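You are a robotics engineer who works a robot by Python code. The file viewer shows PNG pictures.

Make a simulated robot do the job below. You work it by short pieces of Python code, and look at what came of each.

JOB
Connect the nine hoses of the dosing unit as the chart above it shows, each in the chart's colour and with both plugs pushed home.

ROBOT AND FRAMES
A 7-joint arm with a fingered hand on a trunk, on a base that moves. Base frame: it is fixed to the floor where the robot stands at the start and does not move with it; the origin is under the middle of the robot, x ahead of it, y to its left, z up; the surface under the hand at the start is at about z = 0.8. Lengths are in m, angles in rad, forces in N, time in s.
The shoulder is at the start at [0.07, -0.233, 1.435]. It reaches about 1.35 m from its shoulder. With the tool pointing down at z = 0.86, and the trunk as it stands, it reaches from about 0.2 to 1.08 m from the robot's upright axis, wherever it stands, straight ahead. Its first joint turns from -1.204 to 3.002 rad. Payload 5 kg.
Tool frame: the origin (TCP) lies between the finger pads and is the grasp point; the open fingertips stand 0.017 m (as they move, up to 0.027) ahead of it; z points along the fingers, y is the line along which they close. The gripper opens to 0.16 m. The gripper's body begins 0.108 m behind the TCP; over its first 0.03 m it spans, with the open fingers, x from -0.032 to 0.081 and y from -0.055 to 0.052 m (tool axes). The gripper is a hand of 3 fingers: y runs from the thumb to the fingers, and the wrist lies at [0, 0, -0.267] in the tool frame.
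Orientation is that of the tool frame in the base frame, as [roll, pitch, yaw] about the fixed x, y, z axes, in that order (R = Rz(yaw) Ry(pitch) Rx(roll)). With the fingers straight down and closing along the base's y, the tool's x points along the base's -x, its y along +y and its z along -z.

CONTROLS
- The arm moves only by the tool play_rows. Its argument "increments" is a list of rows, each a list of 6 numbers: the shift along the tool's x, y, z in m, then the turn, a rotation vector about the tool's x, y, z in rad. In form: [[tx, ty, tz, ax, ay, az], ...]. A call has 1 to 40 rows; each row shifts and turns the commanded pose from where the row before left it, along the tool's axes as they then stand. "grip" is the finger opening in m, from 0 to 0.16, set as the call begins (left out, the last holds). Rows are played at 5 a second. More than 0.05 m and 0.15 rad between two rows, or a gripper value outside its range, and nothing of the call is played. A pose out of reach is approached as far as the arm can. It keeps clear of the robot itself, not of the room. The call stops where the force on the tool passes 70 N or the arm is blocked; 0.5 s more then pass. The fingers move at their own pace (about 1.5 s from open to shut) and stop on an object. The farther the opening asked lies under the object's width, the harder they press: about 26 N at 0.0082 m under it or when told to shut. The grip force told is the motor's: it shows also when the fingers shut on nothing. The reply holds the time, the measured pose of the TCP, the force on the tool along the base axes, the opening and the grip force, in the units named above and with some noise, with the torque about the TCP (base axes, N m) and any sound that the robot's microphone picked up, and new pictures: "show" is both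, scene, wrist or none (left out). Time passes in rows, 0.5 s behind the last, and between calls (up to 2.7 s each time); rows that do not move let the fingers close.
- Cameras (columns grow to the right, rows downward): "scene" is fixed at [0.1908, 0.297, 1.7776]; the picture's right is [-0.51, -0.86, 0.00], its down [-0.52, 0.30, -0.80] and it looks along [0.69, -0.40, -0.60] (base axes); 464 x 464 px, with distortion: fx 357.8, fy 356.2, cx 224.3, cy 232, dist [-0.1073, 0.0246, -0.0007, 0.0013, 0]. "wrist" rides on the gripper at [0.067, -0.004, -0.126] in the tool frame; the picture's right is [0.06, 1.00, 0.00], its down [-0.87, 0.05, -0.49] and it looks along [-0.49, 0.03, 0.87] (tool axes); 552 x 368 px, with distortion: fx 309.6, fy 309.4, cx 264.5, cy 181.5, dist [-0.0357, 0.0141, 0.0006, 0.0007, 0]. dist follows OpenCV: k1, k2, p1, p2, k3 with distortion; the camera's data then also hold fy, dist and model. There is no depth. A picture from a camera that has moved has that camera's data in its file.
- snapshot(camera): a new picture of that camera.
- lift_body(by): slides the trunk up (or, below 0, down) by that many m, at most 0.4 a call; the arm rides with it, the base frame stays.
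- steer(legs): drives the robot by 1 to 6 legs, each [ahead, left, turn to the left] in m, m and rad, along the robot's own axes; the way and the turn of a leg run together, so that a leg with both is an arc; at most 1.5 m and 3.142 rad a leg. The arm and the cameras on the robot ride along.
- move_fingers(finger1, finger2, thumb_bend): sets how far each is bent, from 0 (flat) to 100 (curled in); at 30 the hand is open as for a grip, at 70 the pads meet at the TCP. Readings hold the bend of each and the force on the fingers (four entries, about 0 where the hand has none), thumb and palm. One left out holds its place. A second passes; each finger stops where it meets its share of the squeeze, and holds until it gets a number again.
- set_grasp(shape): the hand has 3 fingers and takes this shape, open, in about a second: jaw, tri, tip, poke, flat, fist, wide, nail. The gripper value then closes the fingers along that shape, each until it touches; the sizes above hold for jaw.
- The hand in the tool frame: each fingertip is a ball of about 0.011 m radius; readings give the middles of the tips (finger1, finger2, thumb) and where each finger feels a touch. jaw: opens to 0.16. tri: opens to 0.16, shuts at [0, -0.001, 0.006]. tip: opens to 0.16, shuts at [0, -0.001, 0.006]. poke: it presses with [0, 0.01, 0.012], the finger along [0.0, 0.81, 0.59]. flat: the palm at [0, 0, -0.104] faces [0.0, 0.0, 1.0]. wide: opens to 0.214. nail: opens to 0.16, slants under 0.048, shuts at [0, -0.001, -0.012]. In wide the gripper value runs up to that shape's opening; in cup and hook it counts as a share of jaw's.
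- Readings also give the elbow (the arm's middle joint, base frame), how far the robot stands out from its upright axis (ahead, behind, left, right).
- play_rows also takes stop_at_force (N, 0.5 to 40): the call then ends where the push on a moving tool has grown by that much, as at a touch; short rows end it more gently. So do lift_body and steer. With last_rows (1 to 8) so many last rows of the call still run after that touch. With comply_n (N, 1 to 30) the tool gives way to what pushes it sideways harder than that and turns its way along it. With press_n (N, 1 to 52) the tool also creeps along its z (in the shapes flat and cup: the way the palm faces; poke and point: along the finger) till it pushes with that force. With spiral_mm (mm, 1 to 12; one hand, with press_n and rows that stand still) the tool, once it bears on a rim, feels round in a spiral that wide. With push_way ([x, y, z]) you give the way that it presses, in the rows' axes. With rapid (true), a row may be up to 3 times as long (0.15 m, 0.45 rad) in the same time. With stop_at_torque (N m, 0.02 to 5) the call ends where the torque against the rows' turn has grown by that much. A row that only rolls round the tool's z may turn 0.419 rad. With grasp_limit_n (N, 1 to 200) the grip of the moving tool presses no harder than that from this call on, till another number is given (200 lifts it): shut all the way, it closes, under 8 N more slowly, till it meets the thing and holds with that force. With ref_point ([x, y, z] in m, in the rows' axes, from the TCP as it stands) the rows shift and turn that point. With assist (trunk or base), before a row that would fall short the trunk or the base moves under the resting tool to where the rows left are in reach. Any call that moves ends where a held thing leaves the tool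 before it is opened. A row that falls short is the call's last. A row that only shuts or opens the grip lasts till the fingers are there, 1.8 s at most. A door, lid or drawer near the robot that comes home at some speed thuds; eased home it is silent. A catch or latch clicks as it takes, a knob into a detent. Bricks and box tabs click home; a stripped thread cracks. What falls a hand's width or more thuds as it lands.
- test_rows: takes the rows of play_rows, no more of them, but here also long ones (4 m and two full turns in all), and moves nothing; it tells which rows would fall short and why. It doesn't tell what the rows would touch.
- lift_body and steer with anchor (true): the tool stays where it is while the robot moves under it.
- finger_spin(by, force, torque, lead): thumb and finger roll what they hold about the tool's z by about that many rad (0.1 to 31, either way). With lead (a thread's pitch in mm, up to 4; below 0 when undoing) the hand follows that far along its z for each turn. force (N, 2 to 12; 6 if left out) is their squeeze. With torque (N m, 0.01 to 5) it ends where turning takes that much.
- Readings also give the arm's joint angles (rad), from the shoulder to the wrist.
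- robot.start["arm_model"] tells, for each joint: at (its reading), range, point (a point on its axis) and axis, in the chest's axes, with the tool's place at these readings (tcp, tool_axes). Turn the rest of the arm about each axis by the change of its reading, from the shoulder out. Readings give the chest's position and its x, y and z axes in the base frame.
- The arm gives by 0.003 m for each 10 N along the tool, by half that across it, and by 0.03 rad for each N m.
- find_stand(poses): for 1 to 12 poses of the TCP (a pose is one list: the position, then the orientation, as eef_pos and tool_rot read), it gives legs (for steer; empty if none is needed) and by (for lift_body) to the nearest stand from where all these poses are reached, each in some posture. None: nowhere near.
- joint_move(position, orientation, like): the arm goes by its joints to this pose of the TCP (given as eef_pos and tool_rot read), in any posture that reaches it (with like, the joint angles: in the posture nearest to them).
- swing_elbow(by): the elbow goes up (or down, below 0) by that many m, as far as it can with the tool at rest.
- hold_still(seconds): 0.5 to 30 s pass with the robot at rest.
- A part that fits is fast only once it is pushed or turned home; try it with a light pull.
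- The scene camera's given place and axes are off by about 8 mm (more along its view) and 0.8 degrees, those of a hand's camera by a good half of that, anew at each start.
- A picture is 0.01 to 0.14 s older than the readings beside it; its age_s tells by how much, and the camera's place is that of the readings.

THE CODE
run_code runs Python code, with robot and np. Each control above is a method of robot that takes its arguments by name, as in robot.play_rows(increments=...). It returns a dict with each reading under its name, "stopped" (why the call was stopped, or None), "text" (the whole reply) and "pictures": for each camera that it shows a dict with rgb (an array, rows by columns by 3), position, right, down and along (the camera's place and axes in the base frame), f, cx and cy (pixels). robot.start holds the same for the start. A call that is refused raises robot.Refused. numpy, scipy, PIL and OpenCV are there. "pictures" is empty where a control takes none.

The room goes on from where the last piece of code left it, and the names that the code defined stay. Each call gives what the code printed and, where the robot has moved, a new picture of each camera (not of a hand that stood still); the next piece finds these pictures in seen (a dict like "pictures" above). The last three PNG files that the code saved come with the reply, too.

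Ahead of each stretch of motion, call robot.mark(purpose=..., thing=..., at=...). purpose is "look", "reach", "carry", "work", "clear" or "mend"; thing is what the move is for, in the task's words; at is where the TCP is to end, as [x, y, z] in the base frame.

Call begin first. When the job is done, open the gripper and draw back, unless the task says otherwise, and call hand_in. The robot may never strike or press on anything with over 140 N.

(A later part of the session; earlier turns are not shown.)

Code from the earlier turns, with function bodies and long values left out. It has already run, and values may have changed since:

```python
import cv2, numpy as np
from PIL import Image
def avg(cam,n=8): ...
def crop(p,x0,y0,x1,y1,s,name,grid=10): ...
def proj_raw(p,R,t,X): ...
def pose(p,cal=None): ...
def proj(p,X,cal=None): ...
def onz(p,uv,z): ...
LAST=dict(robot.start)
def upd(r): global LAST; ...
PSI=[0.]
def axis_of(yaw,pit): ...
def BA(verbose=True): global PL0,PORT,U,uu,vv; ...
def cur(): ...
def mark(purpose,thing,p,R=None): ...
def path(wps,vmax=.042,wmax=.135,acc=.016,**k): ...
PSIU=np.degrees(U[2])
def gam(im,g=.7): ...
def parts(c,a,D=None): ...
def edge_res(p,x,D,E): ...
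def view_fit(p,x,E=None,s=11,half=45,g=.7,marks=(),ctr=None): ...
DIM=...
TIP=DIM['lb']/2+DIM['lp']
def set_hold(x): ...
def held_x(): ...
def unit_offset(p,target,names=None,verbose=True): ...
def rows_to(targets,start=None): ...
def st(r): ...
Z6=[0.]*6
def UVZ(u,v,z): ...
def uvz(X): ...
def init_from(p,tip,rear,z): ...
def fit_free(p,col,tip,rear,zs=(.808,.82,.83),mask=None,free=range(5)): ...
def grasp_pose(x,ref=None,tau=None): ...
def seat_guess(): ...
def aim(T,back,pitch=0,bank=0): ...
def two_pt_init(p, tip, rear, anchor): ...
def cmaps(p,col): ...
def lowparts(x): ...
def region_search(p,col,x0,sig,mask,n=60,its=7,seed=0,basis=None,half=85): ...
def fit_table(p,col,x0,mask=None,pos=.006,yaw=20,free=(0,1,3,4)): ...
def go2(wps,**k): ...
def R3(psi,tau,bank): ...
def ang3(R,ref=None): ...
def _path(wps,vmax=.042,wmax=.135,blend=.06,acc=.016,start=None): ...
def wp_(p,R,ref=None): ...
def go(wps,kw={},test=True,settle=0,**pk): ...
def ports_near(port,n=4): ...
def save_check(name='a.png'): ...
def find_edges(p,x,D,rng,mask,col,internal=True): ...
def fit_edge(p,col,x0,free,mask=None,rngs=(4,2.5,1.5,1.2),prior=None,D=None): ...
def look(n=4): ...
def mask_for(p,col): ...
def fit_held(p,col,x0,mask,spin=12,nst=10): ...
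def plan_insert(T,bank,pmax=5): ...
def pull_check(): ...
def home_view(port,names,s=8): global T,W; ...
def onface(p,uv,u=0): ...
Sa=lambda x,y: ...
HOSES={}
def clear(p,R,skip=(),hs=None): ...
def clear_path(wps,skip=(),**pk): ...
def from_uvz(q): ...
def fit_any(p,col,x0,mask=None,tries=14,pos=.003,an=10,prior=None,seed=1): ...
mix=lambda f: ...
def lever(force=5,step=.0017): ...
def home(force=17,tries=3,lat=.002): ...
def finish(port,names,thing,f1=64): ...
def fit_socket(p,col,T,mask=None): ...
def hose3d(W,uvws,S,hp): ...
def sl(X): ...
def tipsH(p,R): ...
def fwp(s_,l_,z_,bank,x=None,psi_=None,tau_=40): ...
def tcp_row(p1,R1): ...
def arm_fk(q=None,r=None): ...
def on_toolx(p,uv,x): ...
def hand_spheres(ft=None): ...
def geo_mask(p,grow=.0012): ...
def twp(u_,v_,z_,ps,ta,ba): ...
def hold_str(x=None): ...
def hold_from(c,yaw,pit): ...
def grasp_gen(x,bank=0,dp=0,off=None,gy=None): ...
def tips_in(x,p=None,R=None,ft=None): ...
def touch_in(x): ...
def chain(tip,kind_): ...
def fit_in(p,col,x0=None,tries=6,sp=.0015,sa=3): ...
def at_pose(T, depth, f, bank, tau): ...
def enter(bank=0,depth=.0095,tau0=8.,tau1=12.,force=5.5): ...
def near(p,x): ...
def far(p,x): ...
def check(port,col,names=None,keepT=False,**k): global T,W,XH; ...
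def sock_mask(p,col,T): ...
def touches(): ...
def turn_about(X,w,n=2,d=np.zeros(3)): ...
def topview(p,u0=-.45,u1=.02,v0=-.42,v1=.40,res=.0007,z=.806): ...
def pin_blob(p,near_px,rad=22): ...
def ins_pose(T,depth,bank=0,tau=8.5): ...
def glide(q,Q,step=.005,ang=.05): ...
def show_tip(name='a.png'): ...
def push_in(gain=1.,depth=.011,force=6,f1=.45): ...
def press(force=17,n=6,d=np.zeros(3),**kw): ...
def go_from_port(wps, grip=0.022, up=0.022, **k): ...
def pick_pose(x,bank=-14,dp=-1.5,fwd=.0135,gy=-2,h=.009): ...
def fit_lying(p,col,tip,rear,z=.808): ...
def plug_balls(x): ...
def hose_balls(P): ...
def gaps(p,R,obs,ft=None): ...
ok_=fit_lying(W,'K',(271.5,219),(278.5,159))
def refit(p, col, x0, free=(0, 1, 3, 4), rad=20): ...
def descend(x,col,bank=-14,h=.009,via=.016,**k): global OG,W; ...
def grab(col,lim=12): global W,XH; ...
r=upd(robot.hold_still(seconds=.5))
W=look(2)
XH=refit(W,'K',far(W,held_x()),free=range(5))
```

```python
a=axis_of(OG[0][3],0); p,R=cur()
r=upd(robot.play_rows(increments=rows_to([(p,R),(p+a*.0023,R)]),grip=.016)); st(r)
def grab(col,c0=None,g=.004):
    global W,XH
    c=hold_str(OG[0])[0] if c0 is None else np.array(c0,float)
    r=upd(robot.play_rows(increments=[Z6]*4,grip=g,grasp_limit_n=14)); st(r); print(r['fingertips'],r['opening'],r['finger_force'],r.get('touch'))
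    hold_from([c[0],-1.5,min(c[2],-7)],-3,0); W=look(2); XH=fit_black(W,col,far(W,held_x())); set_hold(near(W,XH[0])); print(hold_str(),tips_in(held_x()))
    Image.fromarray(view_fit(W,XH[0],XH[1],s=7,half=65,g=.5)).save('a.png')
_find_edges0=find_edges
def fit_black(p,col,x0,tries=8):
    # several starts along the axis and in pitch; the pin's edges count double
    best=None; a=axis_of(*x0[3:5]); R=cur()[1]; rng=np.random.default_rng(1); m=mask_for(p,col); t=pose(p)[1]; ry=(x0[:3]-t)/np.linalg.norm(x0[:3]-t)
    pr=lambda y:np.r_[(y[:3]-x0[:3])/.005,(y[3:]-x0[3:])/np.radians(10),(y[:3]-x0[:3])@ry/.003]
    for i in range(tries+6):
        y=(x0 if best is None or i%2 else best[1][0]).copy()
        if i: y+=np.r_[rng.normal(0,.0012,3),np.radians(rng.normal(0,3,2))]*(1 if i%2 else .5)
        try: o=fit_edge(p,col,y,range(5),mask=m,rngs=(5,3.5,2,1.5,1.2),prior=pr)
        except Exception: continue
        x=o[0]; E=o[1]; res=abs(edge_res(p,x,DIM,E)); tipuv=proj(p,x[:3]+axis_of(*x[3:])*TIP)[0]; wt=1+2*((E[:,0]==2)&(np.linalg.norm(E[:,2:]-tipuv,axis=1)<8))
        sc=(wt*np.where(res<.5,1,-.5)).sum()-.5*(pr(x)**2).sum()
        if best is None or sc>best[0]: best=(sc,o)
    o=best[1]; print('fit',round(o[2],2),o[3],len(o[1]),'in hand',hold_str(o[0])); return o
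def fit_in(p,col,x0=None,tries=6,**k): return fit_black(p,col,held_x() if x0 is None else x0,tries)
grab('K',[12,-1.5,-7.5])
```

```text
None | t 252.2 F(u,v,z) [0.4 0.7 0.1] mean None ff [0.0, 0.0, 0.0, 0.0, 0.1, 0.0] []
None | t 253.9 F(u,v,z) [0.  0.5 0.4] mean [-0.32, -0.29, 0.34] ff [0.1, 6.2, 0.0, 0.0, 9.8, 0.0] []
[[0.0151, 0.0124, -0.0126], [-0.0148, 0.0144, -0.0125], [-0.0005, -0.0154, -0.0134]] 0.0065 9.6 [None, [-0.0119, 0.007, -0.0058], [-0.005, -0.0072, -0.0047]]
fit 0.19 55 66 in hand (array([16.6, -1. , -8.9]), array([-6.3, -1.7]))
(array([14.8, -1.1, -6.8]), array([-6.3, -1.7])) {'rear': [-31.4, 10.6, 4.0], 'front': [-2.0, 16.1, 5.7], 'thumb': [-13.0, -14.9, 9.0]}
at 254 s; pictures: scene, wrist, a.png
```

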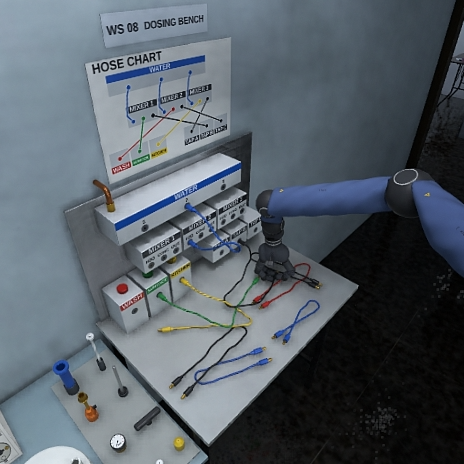

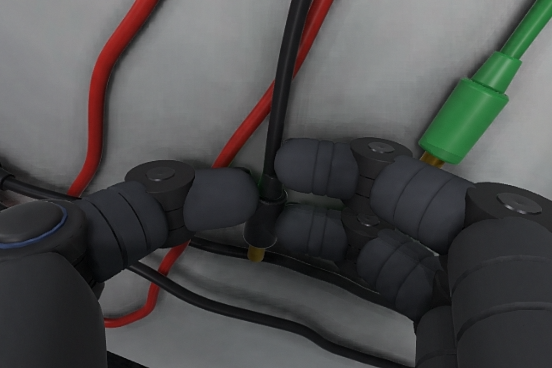

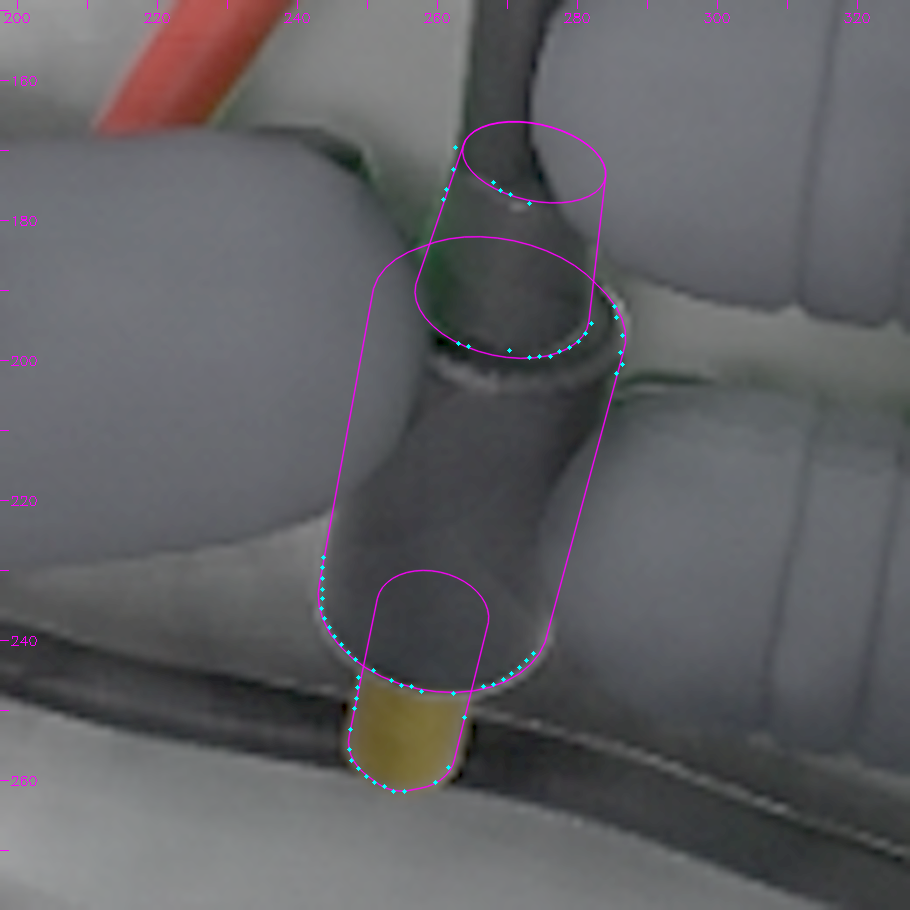

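```python
p,R=cur(); mark('reach','black hose plug (for M1O)',p,R)
r=upd(robot.play_rows(increments=[Z6]*4,grip=0.001,grasp_limit_n=12)); st(r); print(r['fingertips'],r['opening'],r['finger_force'],r.get('touch'))
W=look(3); XH=fit_black(W,'K',far(W,held_x())); set_hold(near(W,XH[0])); print(hold_str(),tips_in(held_x()),touch_in(held_x()))
Image.fromarray(view_fit(W,XH[0],XH[1],s=7,half=65,g=.5)).save('a.png')
S=avg('scene',6); Image.fromarray(gam(topview(S),.8)).save('b.png'); print(HOSES)
```

```text
None | t 254.9 F(u,v,z) [0.4 0.2 0.6] mean [-0.23, -0.08, 0.61] ff [0.0, 6.4, 0.0, 0.0, 9.5, 0.0] []
[[0.0156, 0.0125, -0.0114], [-0.0148, 0.0144, -0.0125], [-0.0005, -0.0154, -0.0134]] 0.0058 12.0 [None, [-0.0124, 0.0062, -0.0061], [-0.0046, -0.0078, -0.0054]]
fit 0.18 60 69 in hand (array([16.8, -1.1, -9.3]), array([-6.2, -1.5]))
(array([15. , -1.2, -7.1]), array([-6.2, -1.5])) {'rear': [-32.0, 10.7, 3.1], 'front': [-2.1, 16.2, 6.0], 'thumb': [-13.1, -14.8, 9.4]} [None, [-3.1, 7.2, 0.5], [-9.3, -7.7, 0.8]]
{'blue': [(-0.04, 0.05, 1.027), (-0.09, 0.05, 1.04), (-0.17, 0.05, 1.11), (-0.22, 0.045, 1.13), (-0.23, 0.045, 1.1), (-0.17, 0.05, 1.1), (-0.105, 0.048, 1.127), (-0.065, 0.05, 1.16), (-0.04, 0.05, 1.169)], 'yel': [(0, 0.1, 0.885), (-0.05, 0.097, 0.883), (-0.1, 0.08, 0.865), (-0.16, 0.04, 0.83), (-0.25, 0.02, 0.812)], 'grn': [(0, 0.2, 0.885), (-0.05, 0.2, 0.883), (-0.1, 0.185, 0.865), (-0.16, 0.15, 0.835), (-0.22, 0.1, 0.815)]}
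at 255 s; pictures: scene, wrist, a.png, b.png
```

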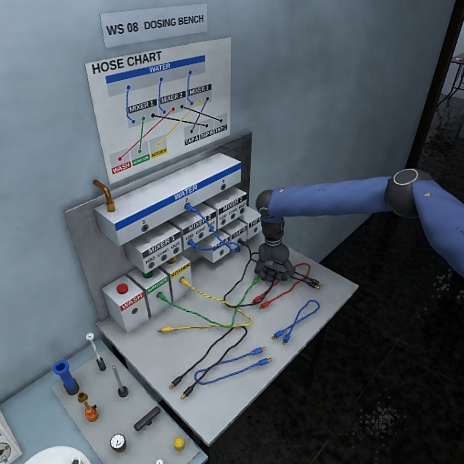

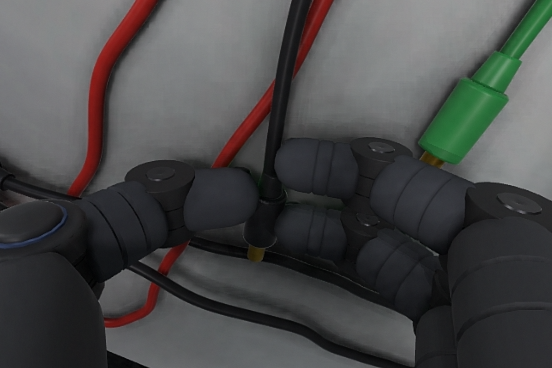

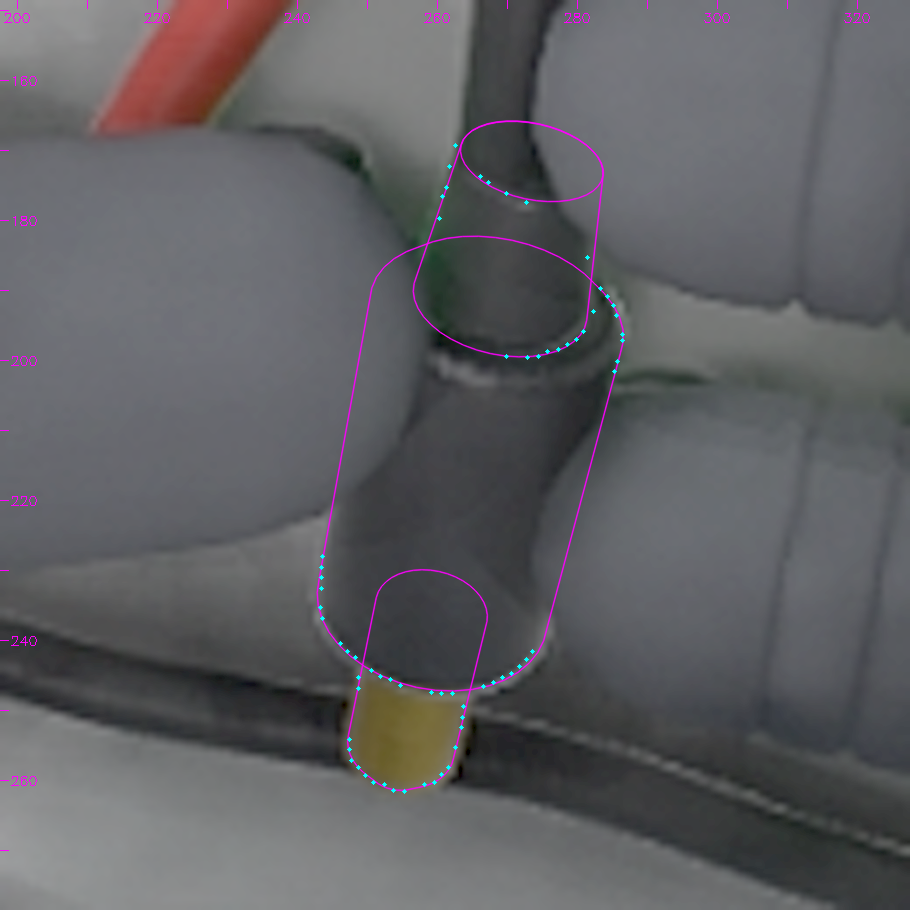

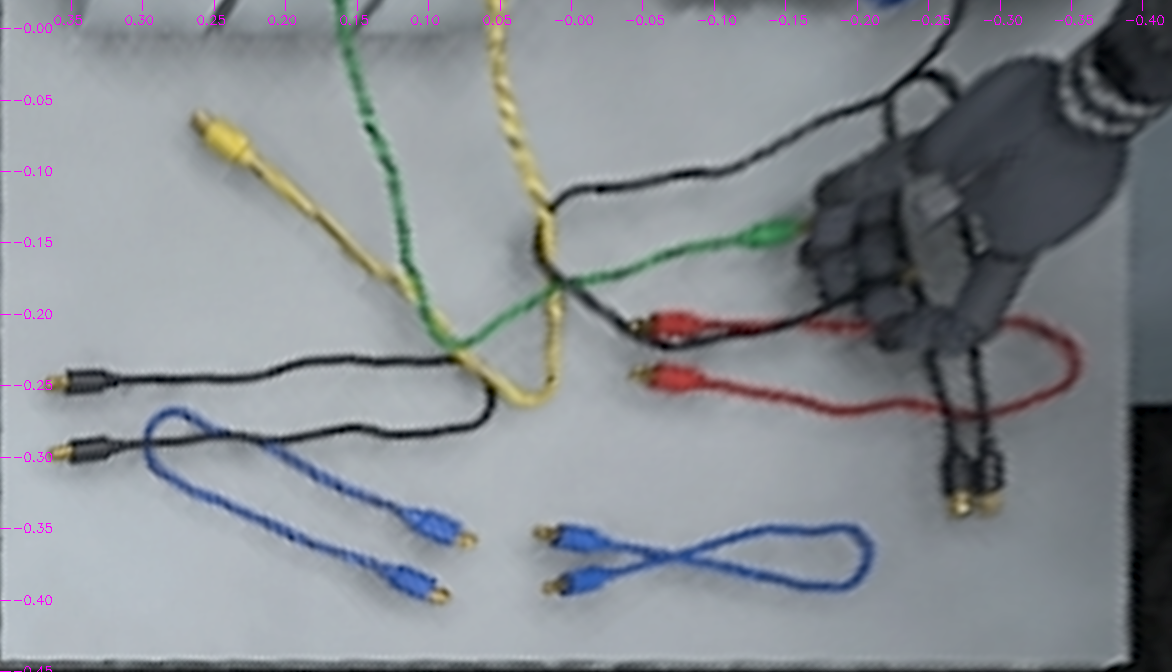

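```python
x=held_x(); x[4]=0; p,R=cur(); print(uvz(x[:3]),np.degrees(x[3])-PSIU,ang3(R,PSI[0]))
G,Rg=pick_pose(x,-6,fwd=.0118,h=.0095,gy=-3); print((G-p)*1000,ang3(Rg,PSI[0]))
mark('mend','black hose plug (for M1O)',G,Rg)
r=upd(robot.play_rows(increments=[Z6]+rows_to([(p+(G-p)*.5,R),(G,Rg)])+[Z6],grip=0.014,grasp_limit_n=12)); st(r)
W=look(3); OG=fit_black(W,'K',far(W,x)); xo=near(W,OG[0]); print(hold_str(xo),tips_in(xo),touch_in(xo))
Image.fromarray(view_fit(W,OG[0],OG[1],s=7,half=65,g=.5)).save('a.png')
```

```text
[-0.1826 -0.2126  0.8094] -70.32310137540631 (np.float64(-48.0971251834767), np.float64(1.4986771677875688), np.float64(-6.277065734351653))
[ 2.82419078 -1.86673911  2.1029392 ] (np.float64(-51.57854815149712), np.float64(1.184834527806394), np.float64(-5.991747080868741))
None | t 256.6 F(u,v,z) [-1.2 -0.1 -0.2] mean None ff [0.1, 0.0, 0.0, 0.0, 0.2, 0.1] []
fit 0.18 78 86 in hand (array([ 14. ,  -2.6, -11.9]), array([-1.2, -0.2]))
(array([12.3, -2.6, -9.7]), array([-1.2, -0.2])) {'rear': [-27.3, 20.0, 6.0], 'front': [2.3, 21.4, 7.4], 'thumb': [-11.6, -15.5, 12.4]} []
at 257 s; pictures: scene, wrist, a.png
```

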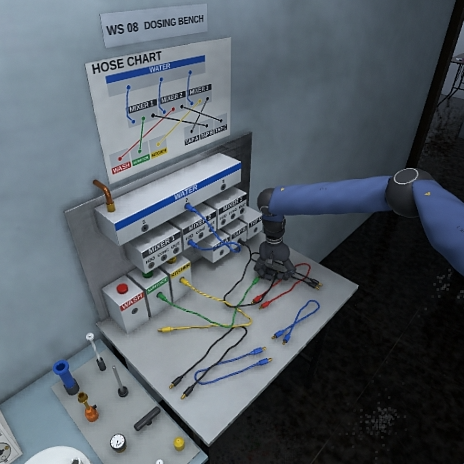

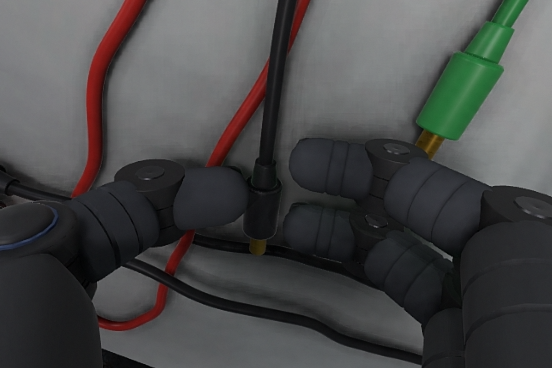

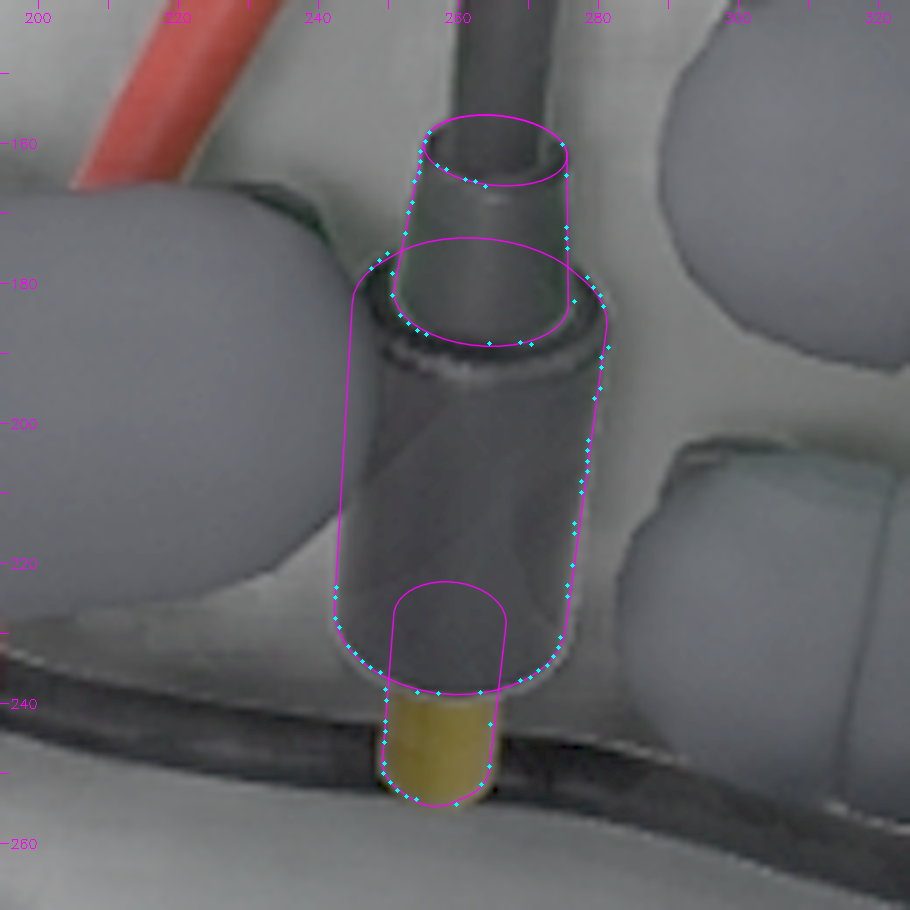

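```python
OG=(near(W,OG[0]),)+tuple(OG[1:])
p,R=cur(); mark('reach','black hose plug (for M1O)',p,R)
grab('K',g=0.001); print(touch_in(held_x()))
```

```text
None | t 257.9 F(u,v,z) [-0.2 -0.7  1.1] mean [-0.43, -0.07, 0.42] ff [4.1, 8.3, 0.0, 0.0, 12.3, 0.0] []
[[0.0149, 0.0115, -0.0116], [-0.0149, 0.0154, -0.0121], [-0.0009, -0.016, -0.0123]] 0.0057 14.6 [[0.0083, 0.0047, -0.0021], [-0.0111, 0.0079, -0.0017], [-0.0043, -0.0075, -0.0028]]
fit 0.17 49 57 in hand (array([ 14. ,  -0.7, -12.4]), array([-0.4,  0.5]))
(array([ 12.3,  -0.8, -10.1]), array([-0.4,  0.5])) {'rear': [-27.2, 12.9, 7.4], 'front': [2.5, 17.1, 8.8], 'thumb': [-11.2, -14.2, 11.6]}
[[-20.1, 5.2, -1.0], [-0.8, 8.6, -0.9], [-7.5, -6.7, 1.4]]
at 258 s; pictures: scene, wrist, a.png
```

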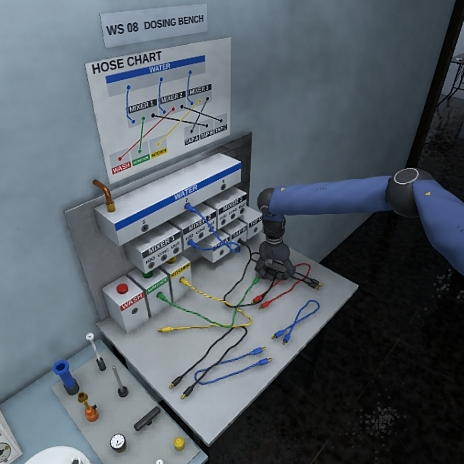

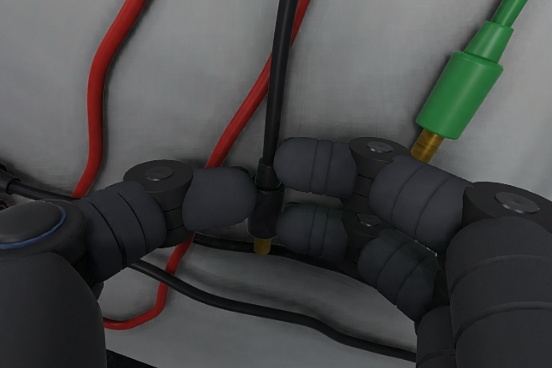

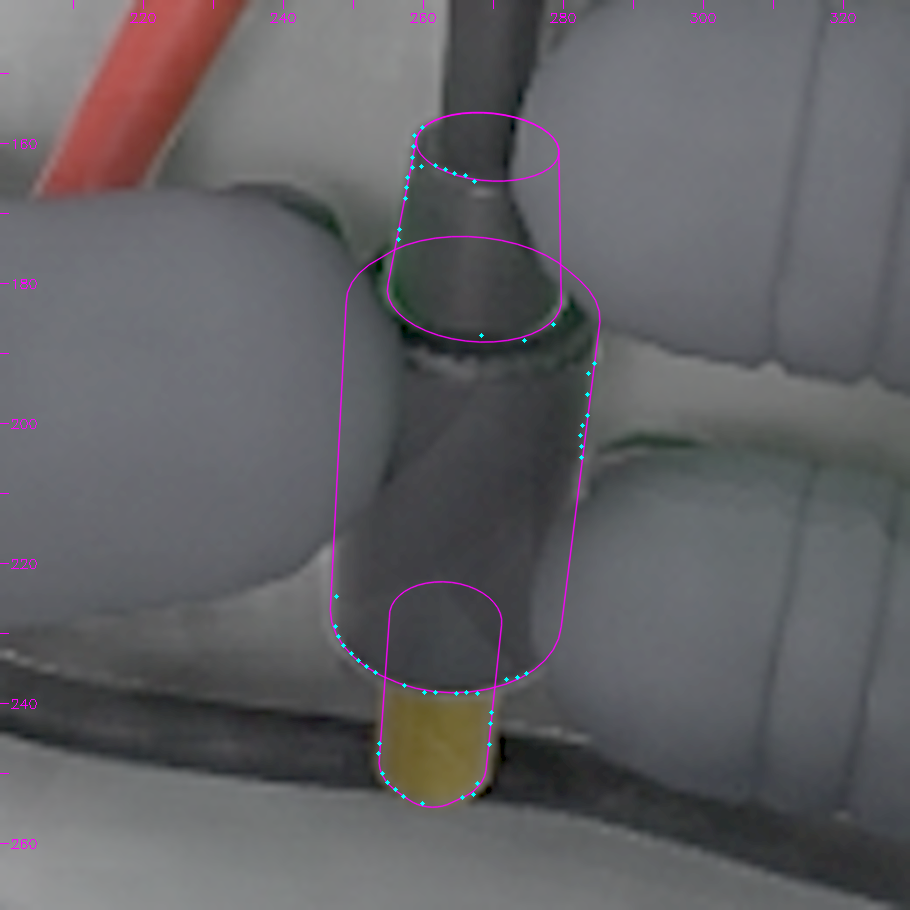

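```python
HS=hand_spheres(); T=PORT['M1O']+[0,0,.0008]
for bank in(-10,-15,-20,-25):
    for d in(-.008,.016):
        q,Q=ins_pose(T,d,bank,8); print(bank,d,clear(q,Q))
q,Q=ins_pose(T,-.008,-17,8); p,R=cur(); a=ang3(Q,0); print(uvz(q),a)
wps=[(p+[0,0,.045],PSI[0],3,-6),(UVZ(-.27,-.13,.91),-30,5,-8),(UVZ(-.31,0,.97),0,7,-12),(UVZ(-.29,.125,1.02),a[0],8,-17),(UVZ(-.13,.135,1.04),a[0],a[1],a[2]),(q-uu*.03+vv*.008,)+a,(q,)+a]
print(clear_path(wps)); rows,poses=path(wps); print(robot.test_rows(increments=rows[:40])['text'])
```

```text
-10 -0.008 {'table': (218, 'f1'), 'unit': (24, 'f2-M1'), 'plugs': (16, 'th-M2H'), 'blue': (13, 'th'), 'yel': (135, 'f1'), 'grn': (145, 'f1')}
-10 0.016 {'table': (218, 'f1'), 'unit': (0, 'f2-M1'), 'plugs': (11, 'th-M2H'), 'blue': (18, 'th'), 'yel': (134, 'f1'), 'grn': (144, 'f1')}
-15 -0.008 {'table': (217, 'f1'), 'unit': (24, 'f2-M1'), 'plugs': (19, 'th-M2H'), 'blue': (17, 'th'), 'yel': (134, 'f1'), 'grn': (142, 'f1')}
-15 0.016 {'table': (217, 'f1'), 'unit': (0, 'f2-M1'), 'plugs': (14, 'th-M2H'), 'blue': (21, 'th'), 'yel': (133, 'f1'), 'grn': (140, 'f1')}
-20 -0.008 {'table': (214, 'f1'), 'unit': (24, 'f2-M1'), 'plugs': (23, 'th-M2H'), 'blue': (20, 'th'), 'yel': (133, 'f1'), 'grn': (138, 'f2')}
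-20 0.016 {'table': (214, 'f1'), 'unit': (0, 'f2-M1'), 'plugs': (18, 'th-M2H'), 'blue': (25, 'th'), 'yel': (132, 'f1'), 'grn': (137, 'f2')}
-25 -0.008 {'table': (211, 'f1'), 'unit': (24, 'f2-M1'), 'plugs': (27, 'th-M2H'), 'blue': (24, 'th'), 'yel': (132, 'f1'), 'grn': (135, 'f2')}
-25 0.016 {'table': (211, 'f1'), 'unit': (0, 'f2-M1'), 'plugs': (22, 'th-M2H'), 'blue': (28, 'th'), 'yel': (130, 'f1'), 'grn': (134, 'f2')}
[-0.0499  0.1124  1.0332] (np.float64(16.19882042213304), np.float64(7.869892095980592), np.float64(-16.968410935554257))
(19, {'table': (18, 'f1', 0), 'unit': (24, 'f2-M1', 18), 'plugs': (21, 'th-M2H', 18), 'blue': (16, 'th', 14), 'yel': (124, 'f1', 5), 'grn': (140, 'f2', 16)})
every row is in reach
fingertips at the last pose, as now bent (base frame): [[0.968, -0.02, 1.025], [0.996, -0.008, 1.028], [0.99, -0.041, 1.036]]
at 258 s; pictures: scene, wrist
```

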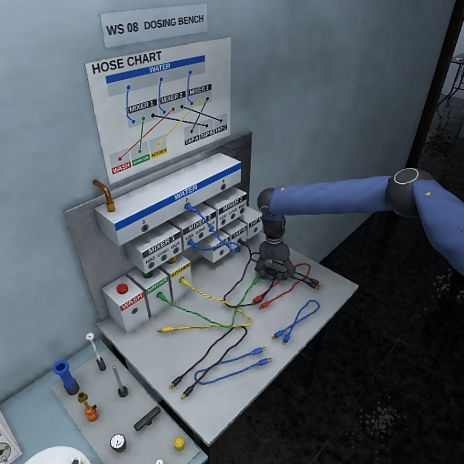

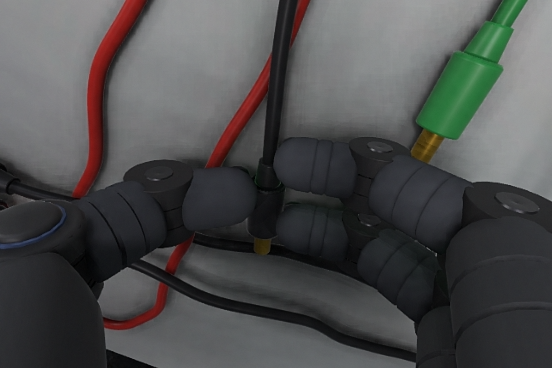

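```python
mark('carry','black hose plug to MIXER 1 OUT',q,Q)
r=go(wps,settle=1); check('M1O','K'); save_check(); print(touch_in(held_x()), DIM, TIP)
```

```text
20 rows; err mm [ 0.1 -1.5 -1.1] ang [ 16.2   7.8 -17.1] | None t 262.4 F [0.4, 0.2, -0.5] ff [4.0, 7.9, 0.1, 0.0, 11.5, 0.1] 
fit 0.13 52 56 in hand (array([ 14.3,  -0.5, -12.3]), array([-0.4, -0.2]))
ports [('M1O', array([-2.2,  0.1]), 1.01, 42), ('M1C', array([-2.2, -0.1]), 1.009, 31)] offset u,v,z [-0.2 -1.   0.5]
tip err (array([-7.9, -0.3, -1.1]), array([1.5, 4.5])) {'rear': [-27.5, 13.8, 4.4], 'front': [2.2, 18.4, 5.2], 'thumb': [-11.6, -11.9, 13.9]}
[[-20.8, 5.0, -2.4], [-2.0, 7.7, -2.5], [-8.3, -7.0, 2.7]] {'rb': 0.0079, 'lb': 0.0263, 'rc0': 0.0054, 'rc1': 0.00425, 'lc': 0.0104, 'rp': 0.00385, 'lp': 0.0157, 'rh': 0.0031, 'ch': 0.001} 0.02885
at 262 s; pictures: scene, wrist, a.png
```

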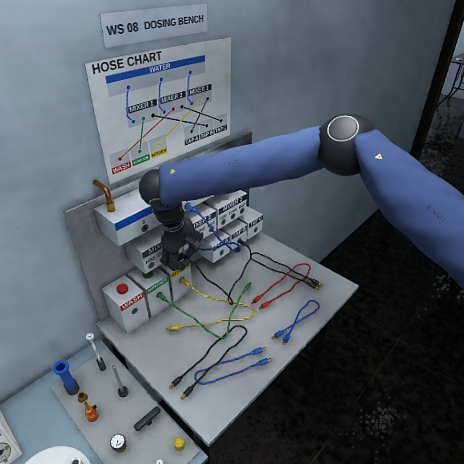

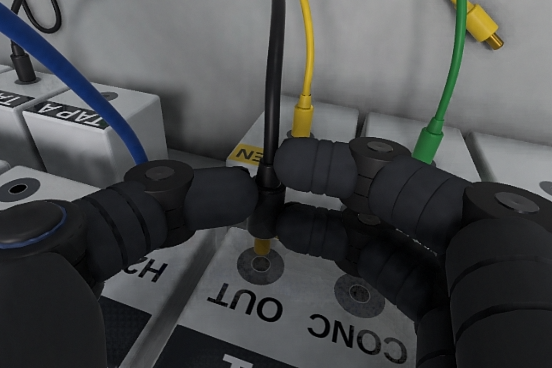

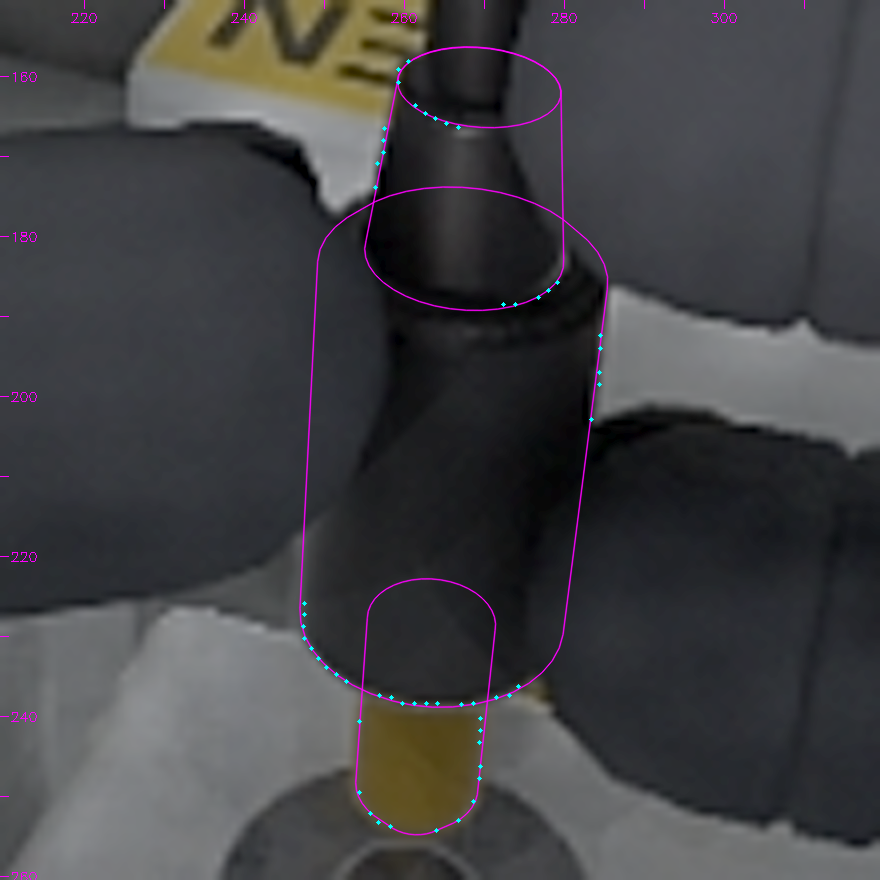

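```python
q,Q=ins_pose(T,-.0035,-17,7); mark('work','black hose plug into MIXER 1 OUT',q+uu*.019,Q)
r=upd(robot.play_rows(increments=rows_to(glide(q,Q))+[Z6])); st(r); check('M1O','K'); show_tip(); print(clear(*ins_pose(T,.0157,-17,7)))
```

```text
None | t 263.1 F(u,v,z) [-1.  -0.7 -0.6] mean None ff [4.0, 7.9, 0.0, 0.1, 11.4, 0.1] []
fit 0.13 53 54 in hand (array([ 14. ,  -0.5, -12. ]), array([-0.3, -0.1]))
ports [('M1O', array([0.1, 2.7]), 1.018, 41), ('M1C', array([0.6, 2.9]), 1.017, 27)] offset u,v,z [0.2 0.5 1.4]
tip err (array([-3.5,  0.8, -0.6]), array([1.1, 3.9])) {'rear': [-27.2, 13.8, 4.2], 'front': [2.5, 18.3, 5.0], 'thumb': [-11.3, -11.9, 13.7]}
{'table': (218, 'f1'), 'unit': (-1, 'f2-M1'), 'plugs': (17, 'th-M2H'), 'blue': (24, 'th'), 'yel': (134, 'f1'), 'grn': (140, 'f2')}
at 263 s; pictures: scene, wrist, a.png
```

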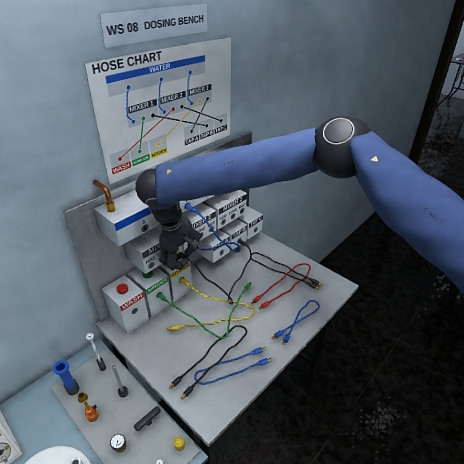

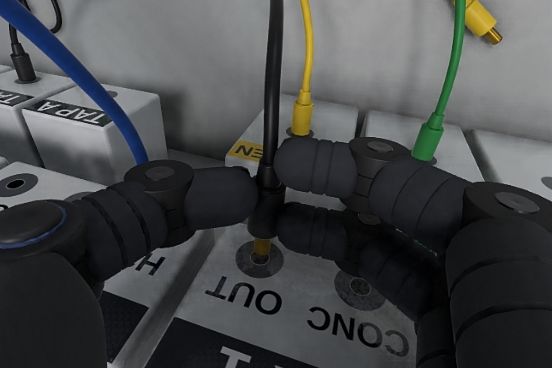

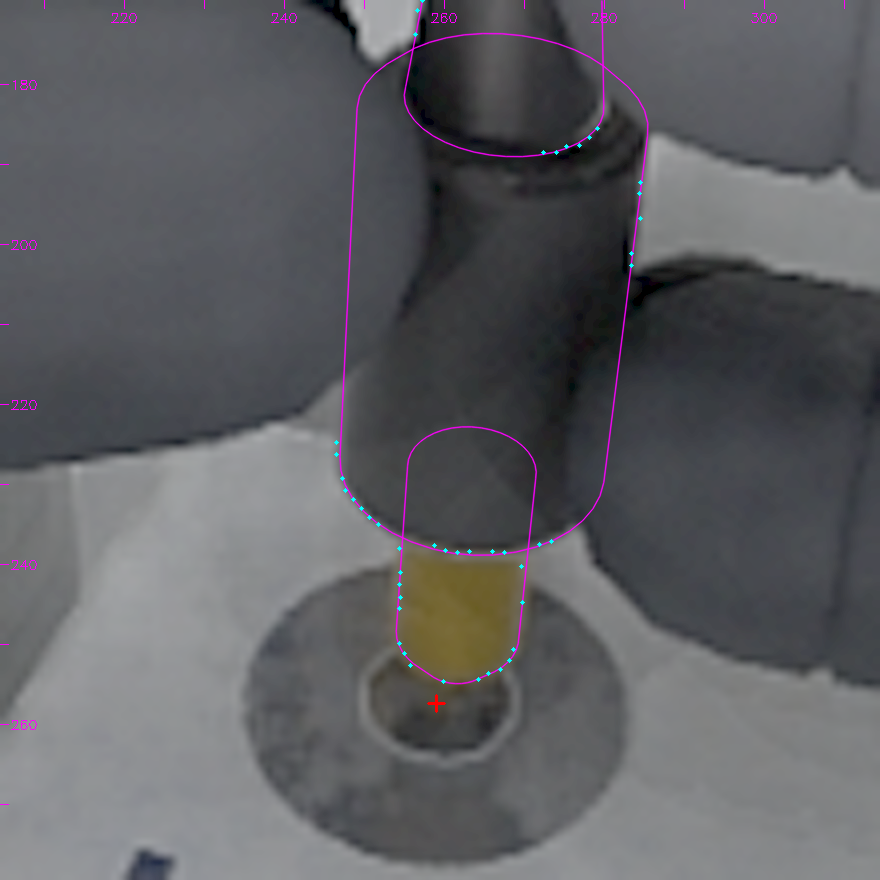

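```python
r=push_in(.6)
```

```text
stopped in row 5: the force on the tool changed by as much as was asked; the commanded pose now lies on the row's line, as far along as the tool got | t 264.9 F(u,v,z) [ 1.3  0.1 -0.4] mean None ff [0.0, 9.0, 0.0, 0.0, 9.4, 0.0] []
in [ 9.2 -0.1 -0.6] [None, [-22.4, 6.6, -4.8], [-24.1, -8.9, -3.4]]
at 265 s; pictures: scene, wrist
```

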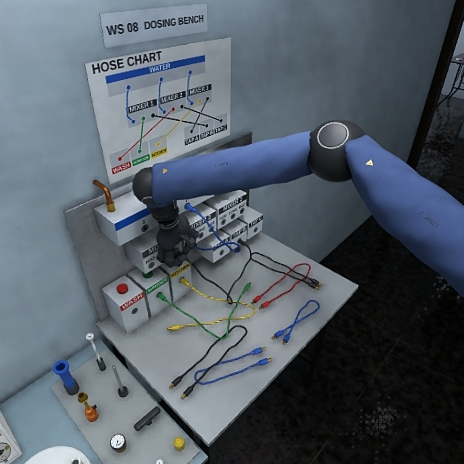

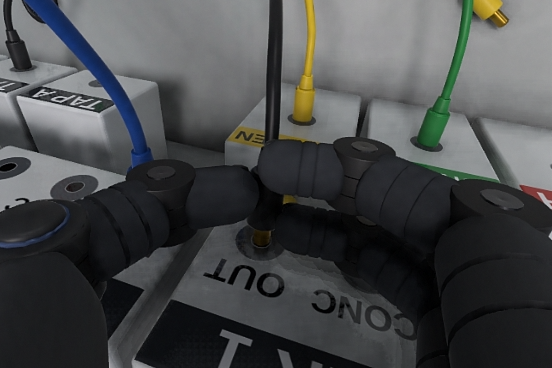

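```python
W=look(4); print(LAST['fingertips'],LAST.get('touch'),LAST['opening']); 
x0=far(W,held_x()); 
Image.fromarray(gam(crop(W,205,140,325,275,7,None),.45)).save('a.png')
T2=PORT['M1O']+unit_offset(W,'M1O',['M1C','M1O','M2C','M2O'])
```

```text
[[0.0153, 0.0063, -0.0146], [-0.0154, 0.015, -0.0119], [-0.0009, -0.0155, -0.0119]] [None, [-0.009, 0.0071, -0.0025], [-0.0069, -0.0082, 0.0004]] 0.0031
ports [('M1O', array([-1.9,  2.3]), 1.011, 29), ('M2C', array([-1.1,  2.4]), 1.005, 32)] offset u,v,z [ 1.3 -0.6  0.6]
at 265 s; pictures: a.png
```

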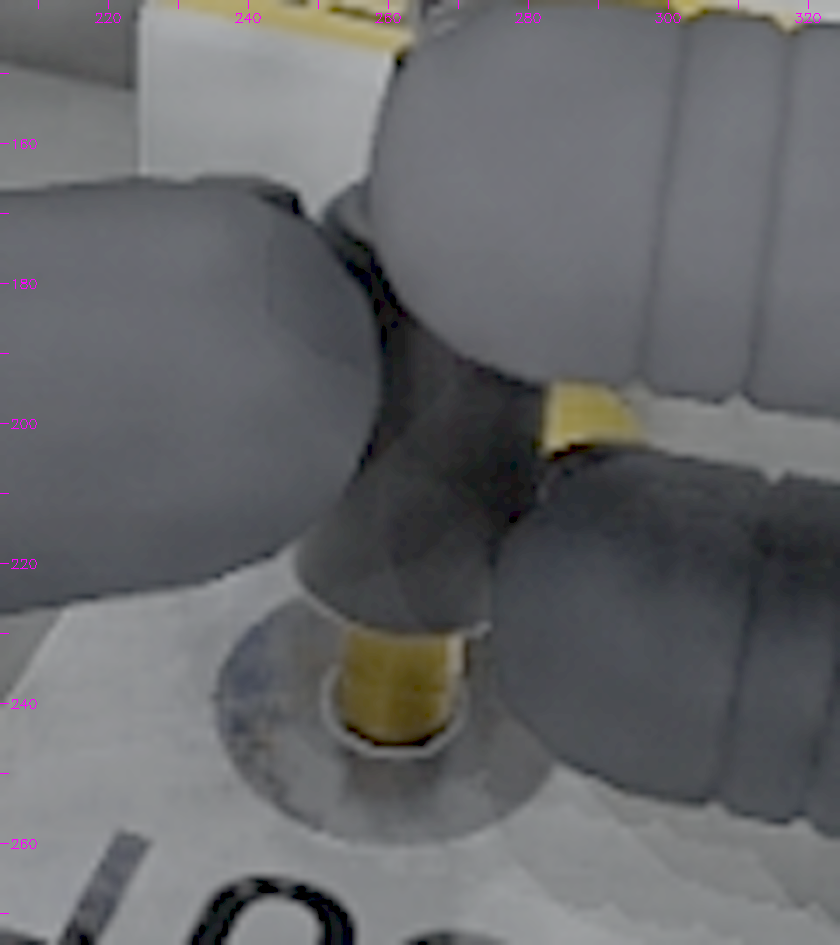

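```python
Tm=T2
res=[]
for dep in(.001,.003,.005):
  for pit in(5,12,20):
    a=axis_of(U[2],np.radians(pit)); x0=np.r_[Tm-a*(TIP-dep),U[2],np.radians(pit)]
    def pr(y):
        a=axis_of(*y[3:]); e=y[:3]+a*((Tm-y[:3])@uu/(a@uu))-Tm; return np.r_[e@vv/.0004,e[2]/.0004,(y[3]-U[2])/.15,(y[4]-np.radians(12))/.3]
    try: o=fit_edge(W,'K',x0,range(5),mask=mask_for(W,'K'),rngs=(6,4,2.5,1.5,1.2),prior=pr)
    except Exception as e: print(e); continue
    x=o[0]; a=axis_of(*x[3:]); print(dep,pit,'depth',round((x[:3]+a*TIP-Tm)@uu*1000,1),np.round(np.degrees([x[3]-U[2],x[4]]),1),round(o[2],2),o[3],len(o[1]),hold_str(x)); res.append(o)
o=max(res,key=lambda o:o[3]); Image.fromarray(view_fit(W,o[0],o[1],s=8,half=55,marks=[Tm],g=.5)).save('a.png'); print(tips_in(o[0]),touch_in(o[0]))
```

```text
0.001 5 depth 2.2 [-0.6  2.7] 0.22 38 46 (array([ 6.5, -0.8, -8.9]), array([-1.7, -1.8]))
0.001 12 depth 2.6 [ 2.2 14.3] 0.18 24 28 (array([  7.3,  -0.5, -14.3]), array([-2.5, 10.1]))
0.001 20 depth 2.1 [ 3.3 19.3] 0.28 19 26 (array([  7.4,  -0.4, -16.7]), array([-2.9, 15.2]))
0.003 5 depth 2.4 [-0.5  3.3] 0.23 32 42 (array([ 6.6, -0.9, -9.2]), array([-1.8, -1.2]))
0.003 12 depth 2.2 [-0.7  2.5] 0.24 35 48 (array([ 6.4, -0.9, -8.8]), array([-1.8, -2. ]))
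0.003 20 depth 2.1 [ 2.5 16.3] 0.25 22 31 (array([  7. ,  -0.4, -15.4]), array([-2.8, 12.2]))
0.005 5 depth 2.2 [-0.7  2.7] 0.2 35 45 (array([ 6.4, -0.9, -8.9]), array([-1.8, -1.8]))
0.005 12 depth 2.3 [-0.5  3.1] 0.2 29 39 (array([ 6.5, -0.9, -9.1]), array([-1.7, -1.3]))
0.005 20 depth 2.1 [-0.7  2.7] 0.21 29 40 (array([ 6.4, -0.9, -8.9]), array([-1.8, -1.8]))
{'rear': [-22.4, 9.0, 7.2], 'front': [8.2, 18.1, 4.3], 'thumb': [-5.4, -11.8, 12.2]} [None, [2.8, 7.5, -2.8], [1.4, -8.0, -1.3]]
at 265 s; pictures: a.png
```

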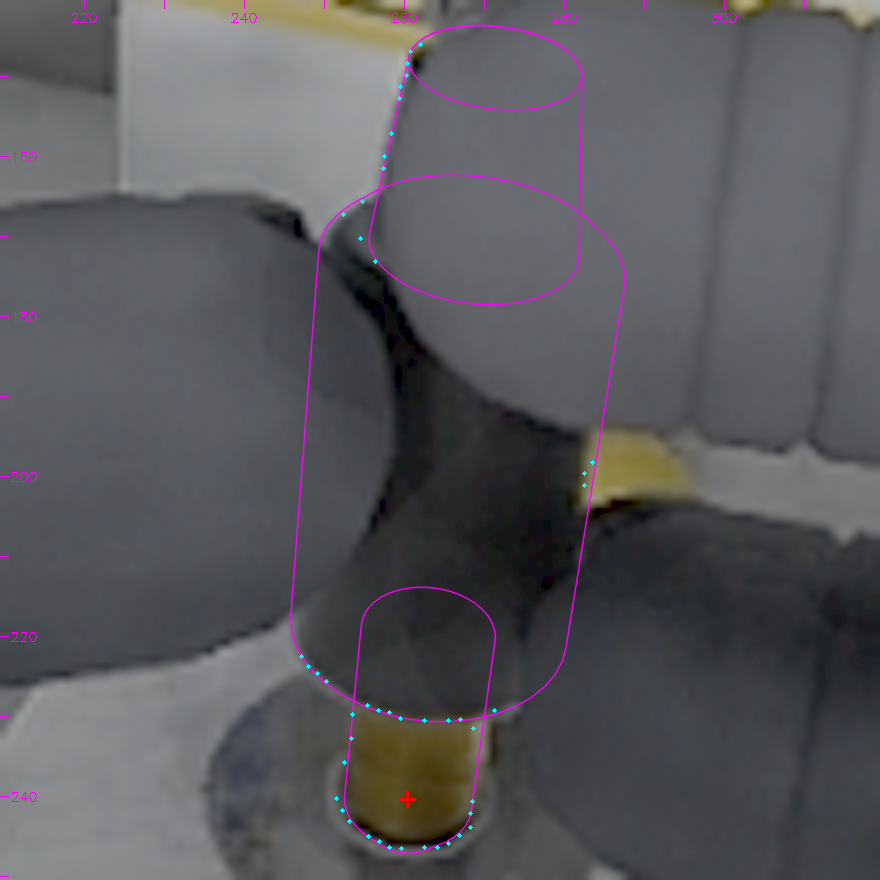

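```python
T=T2.copy(); p,R=cur(); print(touches())
mark('mend','black hose plug in MIXER 1 OUT',p+[0,0,.004],R)
r=upd(robot.play_rows(increments=[Z6]+rows_to([(p+[0,0,.0021]+uu*.0003,R),(p+[0,0,.0042]+uu*.001,R)])+[Z6],grip=.004,grasp_limit_n=12)); st(r)
print(LAST['fingertips'],LAST.get('touch'),LAST['opening'])
W=look(4); T=PORT['M1O']+unit_offset(W,'M1O',['M1C','M1O','M2C','M2O']); print(touches())
def sock_fits(col,pits=(2,8,14),deps=(.003,.006)):
    res=[]
    for dep in deps:
      for pit in pits:
        a=axis_of(U[2],np.radians(pit)); x0=np.r_[T-a*(TIP-dep),U[2],np.radians(pit)]
        def pr(y):
            a=axis_of(*y[3:]); e=y[:3]+a*((T-y[:3])@uu/(a@uu))-T; return np.r_[e@vv/.0004,e[2]/.0004,(y[3]-U[2])/.15,(y[4]-np.radians(pit))/.3]
        try: o=fit_edge(W,col,x0,range(5),mask=mask_for(W,col),rngs=(6,4,2.5,1.5,1.2),prior=pr)
        except Exception as e: continue
        x=o[0]; a=axis_of(*x[3:]); print('depth',round((x[:3]+a*TIP-T)@uu*1000,1),np.round(np.degrees([x[3]-U[2],x[4]]),1),round(o[2],2),o[3],len(o[1]),hold_str(near(W,x))); res.append(o)
    o=max(res,key=lambda o:o[3]); Image.fromarray(view_fit(W,o[0],o[1],s=8,half=55,marks=[T],g=.5)).save('a.png'); return o
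XS=sock_fits('K')
```

```text
[None, [-23.5, 7.8, -3.9], [-25.2, -7.7, -2.5]]
None | t 265.9 F(u,v,z) [-0.3  0.1 -0.7] mean None ff [0.1, 0.0, 0.1, 0.0, 0.1, 0.0] []
[[0.0146, 0.0105, -0.0136], [-0.0155, 0.012, -0.0125], [0.0, -0.0143, -0.0129]] None 0.004
ports [('M1O', array([-2.9,  0. ]), 1.018, 30), ('M2C', array([-3.9, -0.1]), 1.017, 36)] offset u,v,z [-0.9 -1.1  1.4]
[]
depth 2.0 [ 2.  -1.3] 0.18 26 29 (array([ 4.6, -1.3, -8.8]), array([ 2.2, -4.7]))
depth 2.2 [ 0.5 12.9] 0.4 10 16 (array([  5.1,   1.2, -14.7]), array([-3.5,  8.4]))
depth 2.0 [-2.1  8.9] 0.43 13 23 (array([  4.7,   1.7, -12.7]), array([-4.7,  3.9]))
depth 1.9 [ 1.3 -4.6] 0.14 24 25 (array([ 4.7, -1.4, -7.2]), array([ 2.4, -8. ]))
depth 1.9 [ 1.  -1.8] 0.46 14 25 (array([ 4.5, -0.9, -8.4]), array([ 1.3, -5.5]))
depth 2.3 [-2.8  3.7] 0.21 15 20 (array([  4.9,   1.3, -10.4]), array([-3.9, -1.3]))
at 266 s; pictures: scene, wrist, a.png
```

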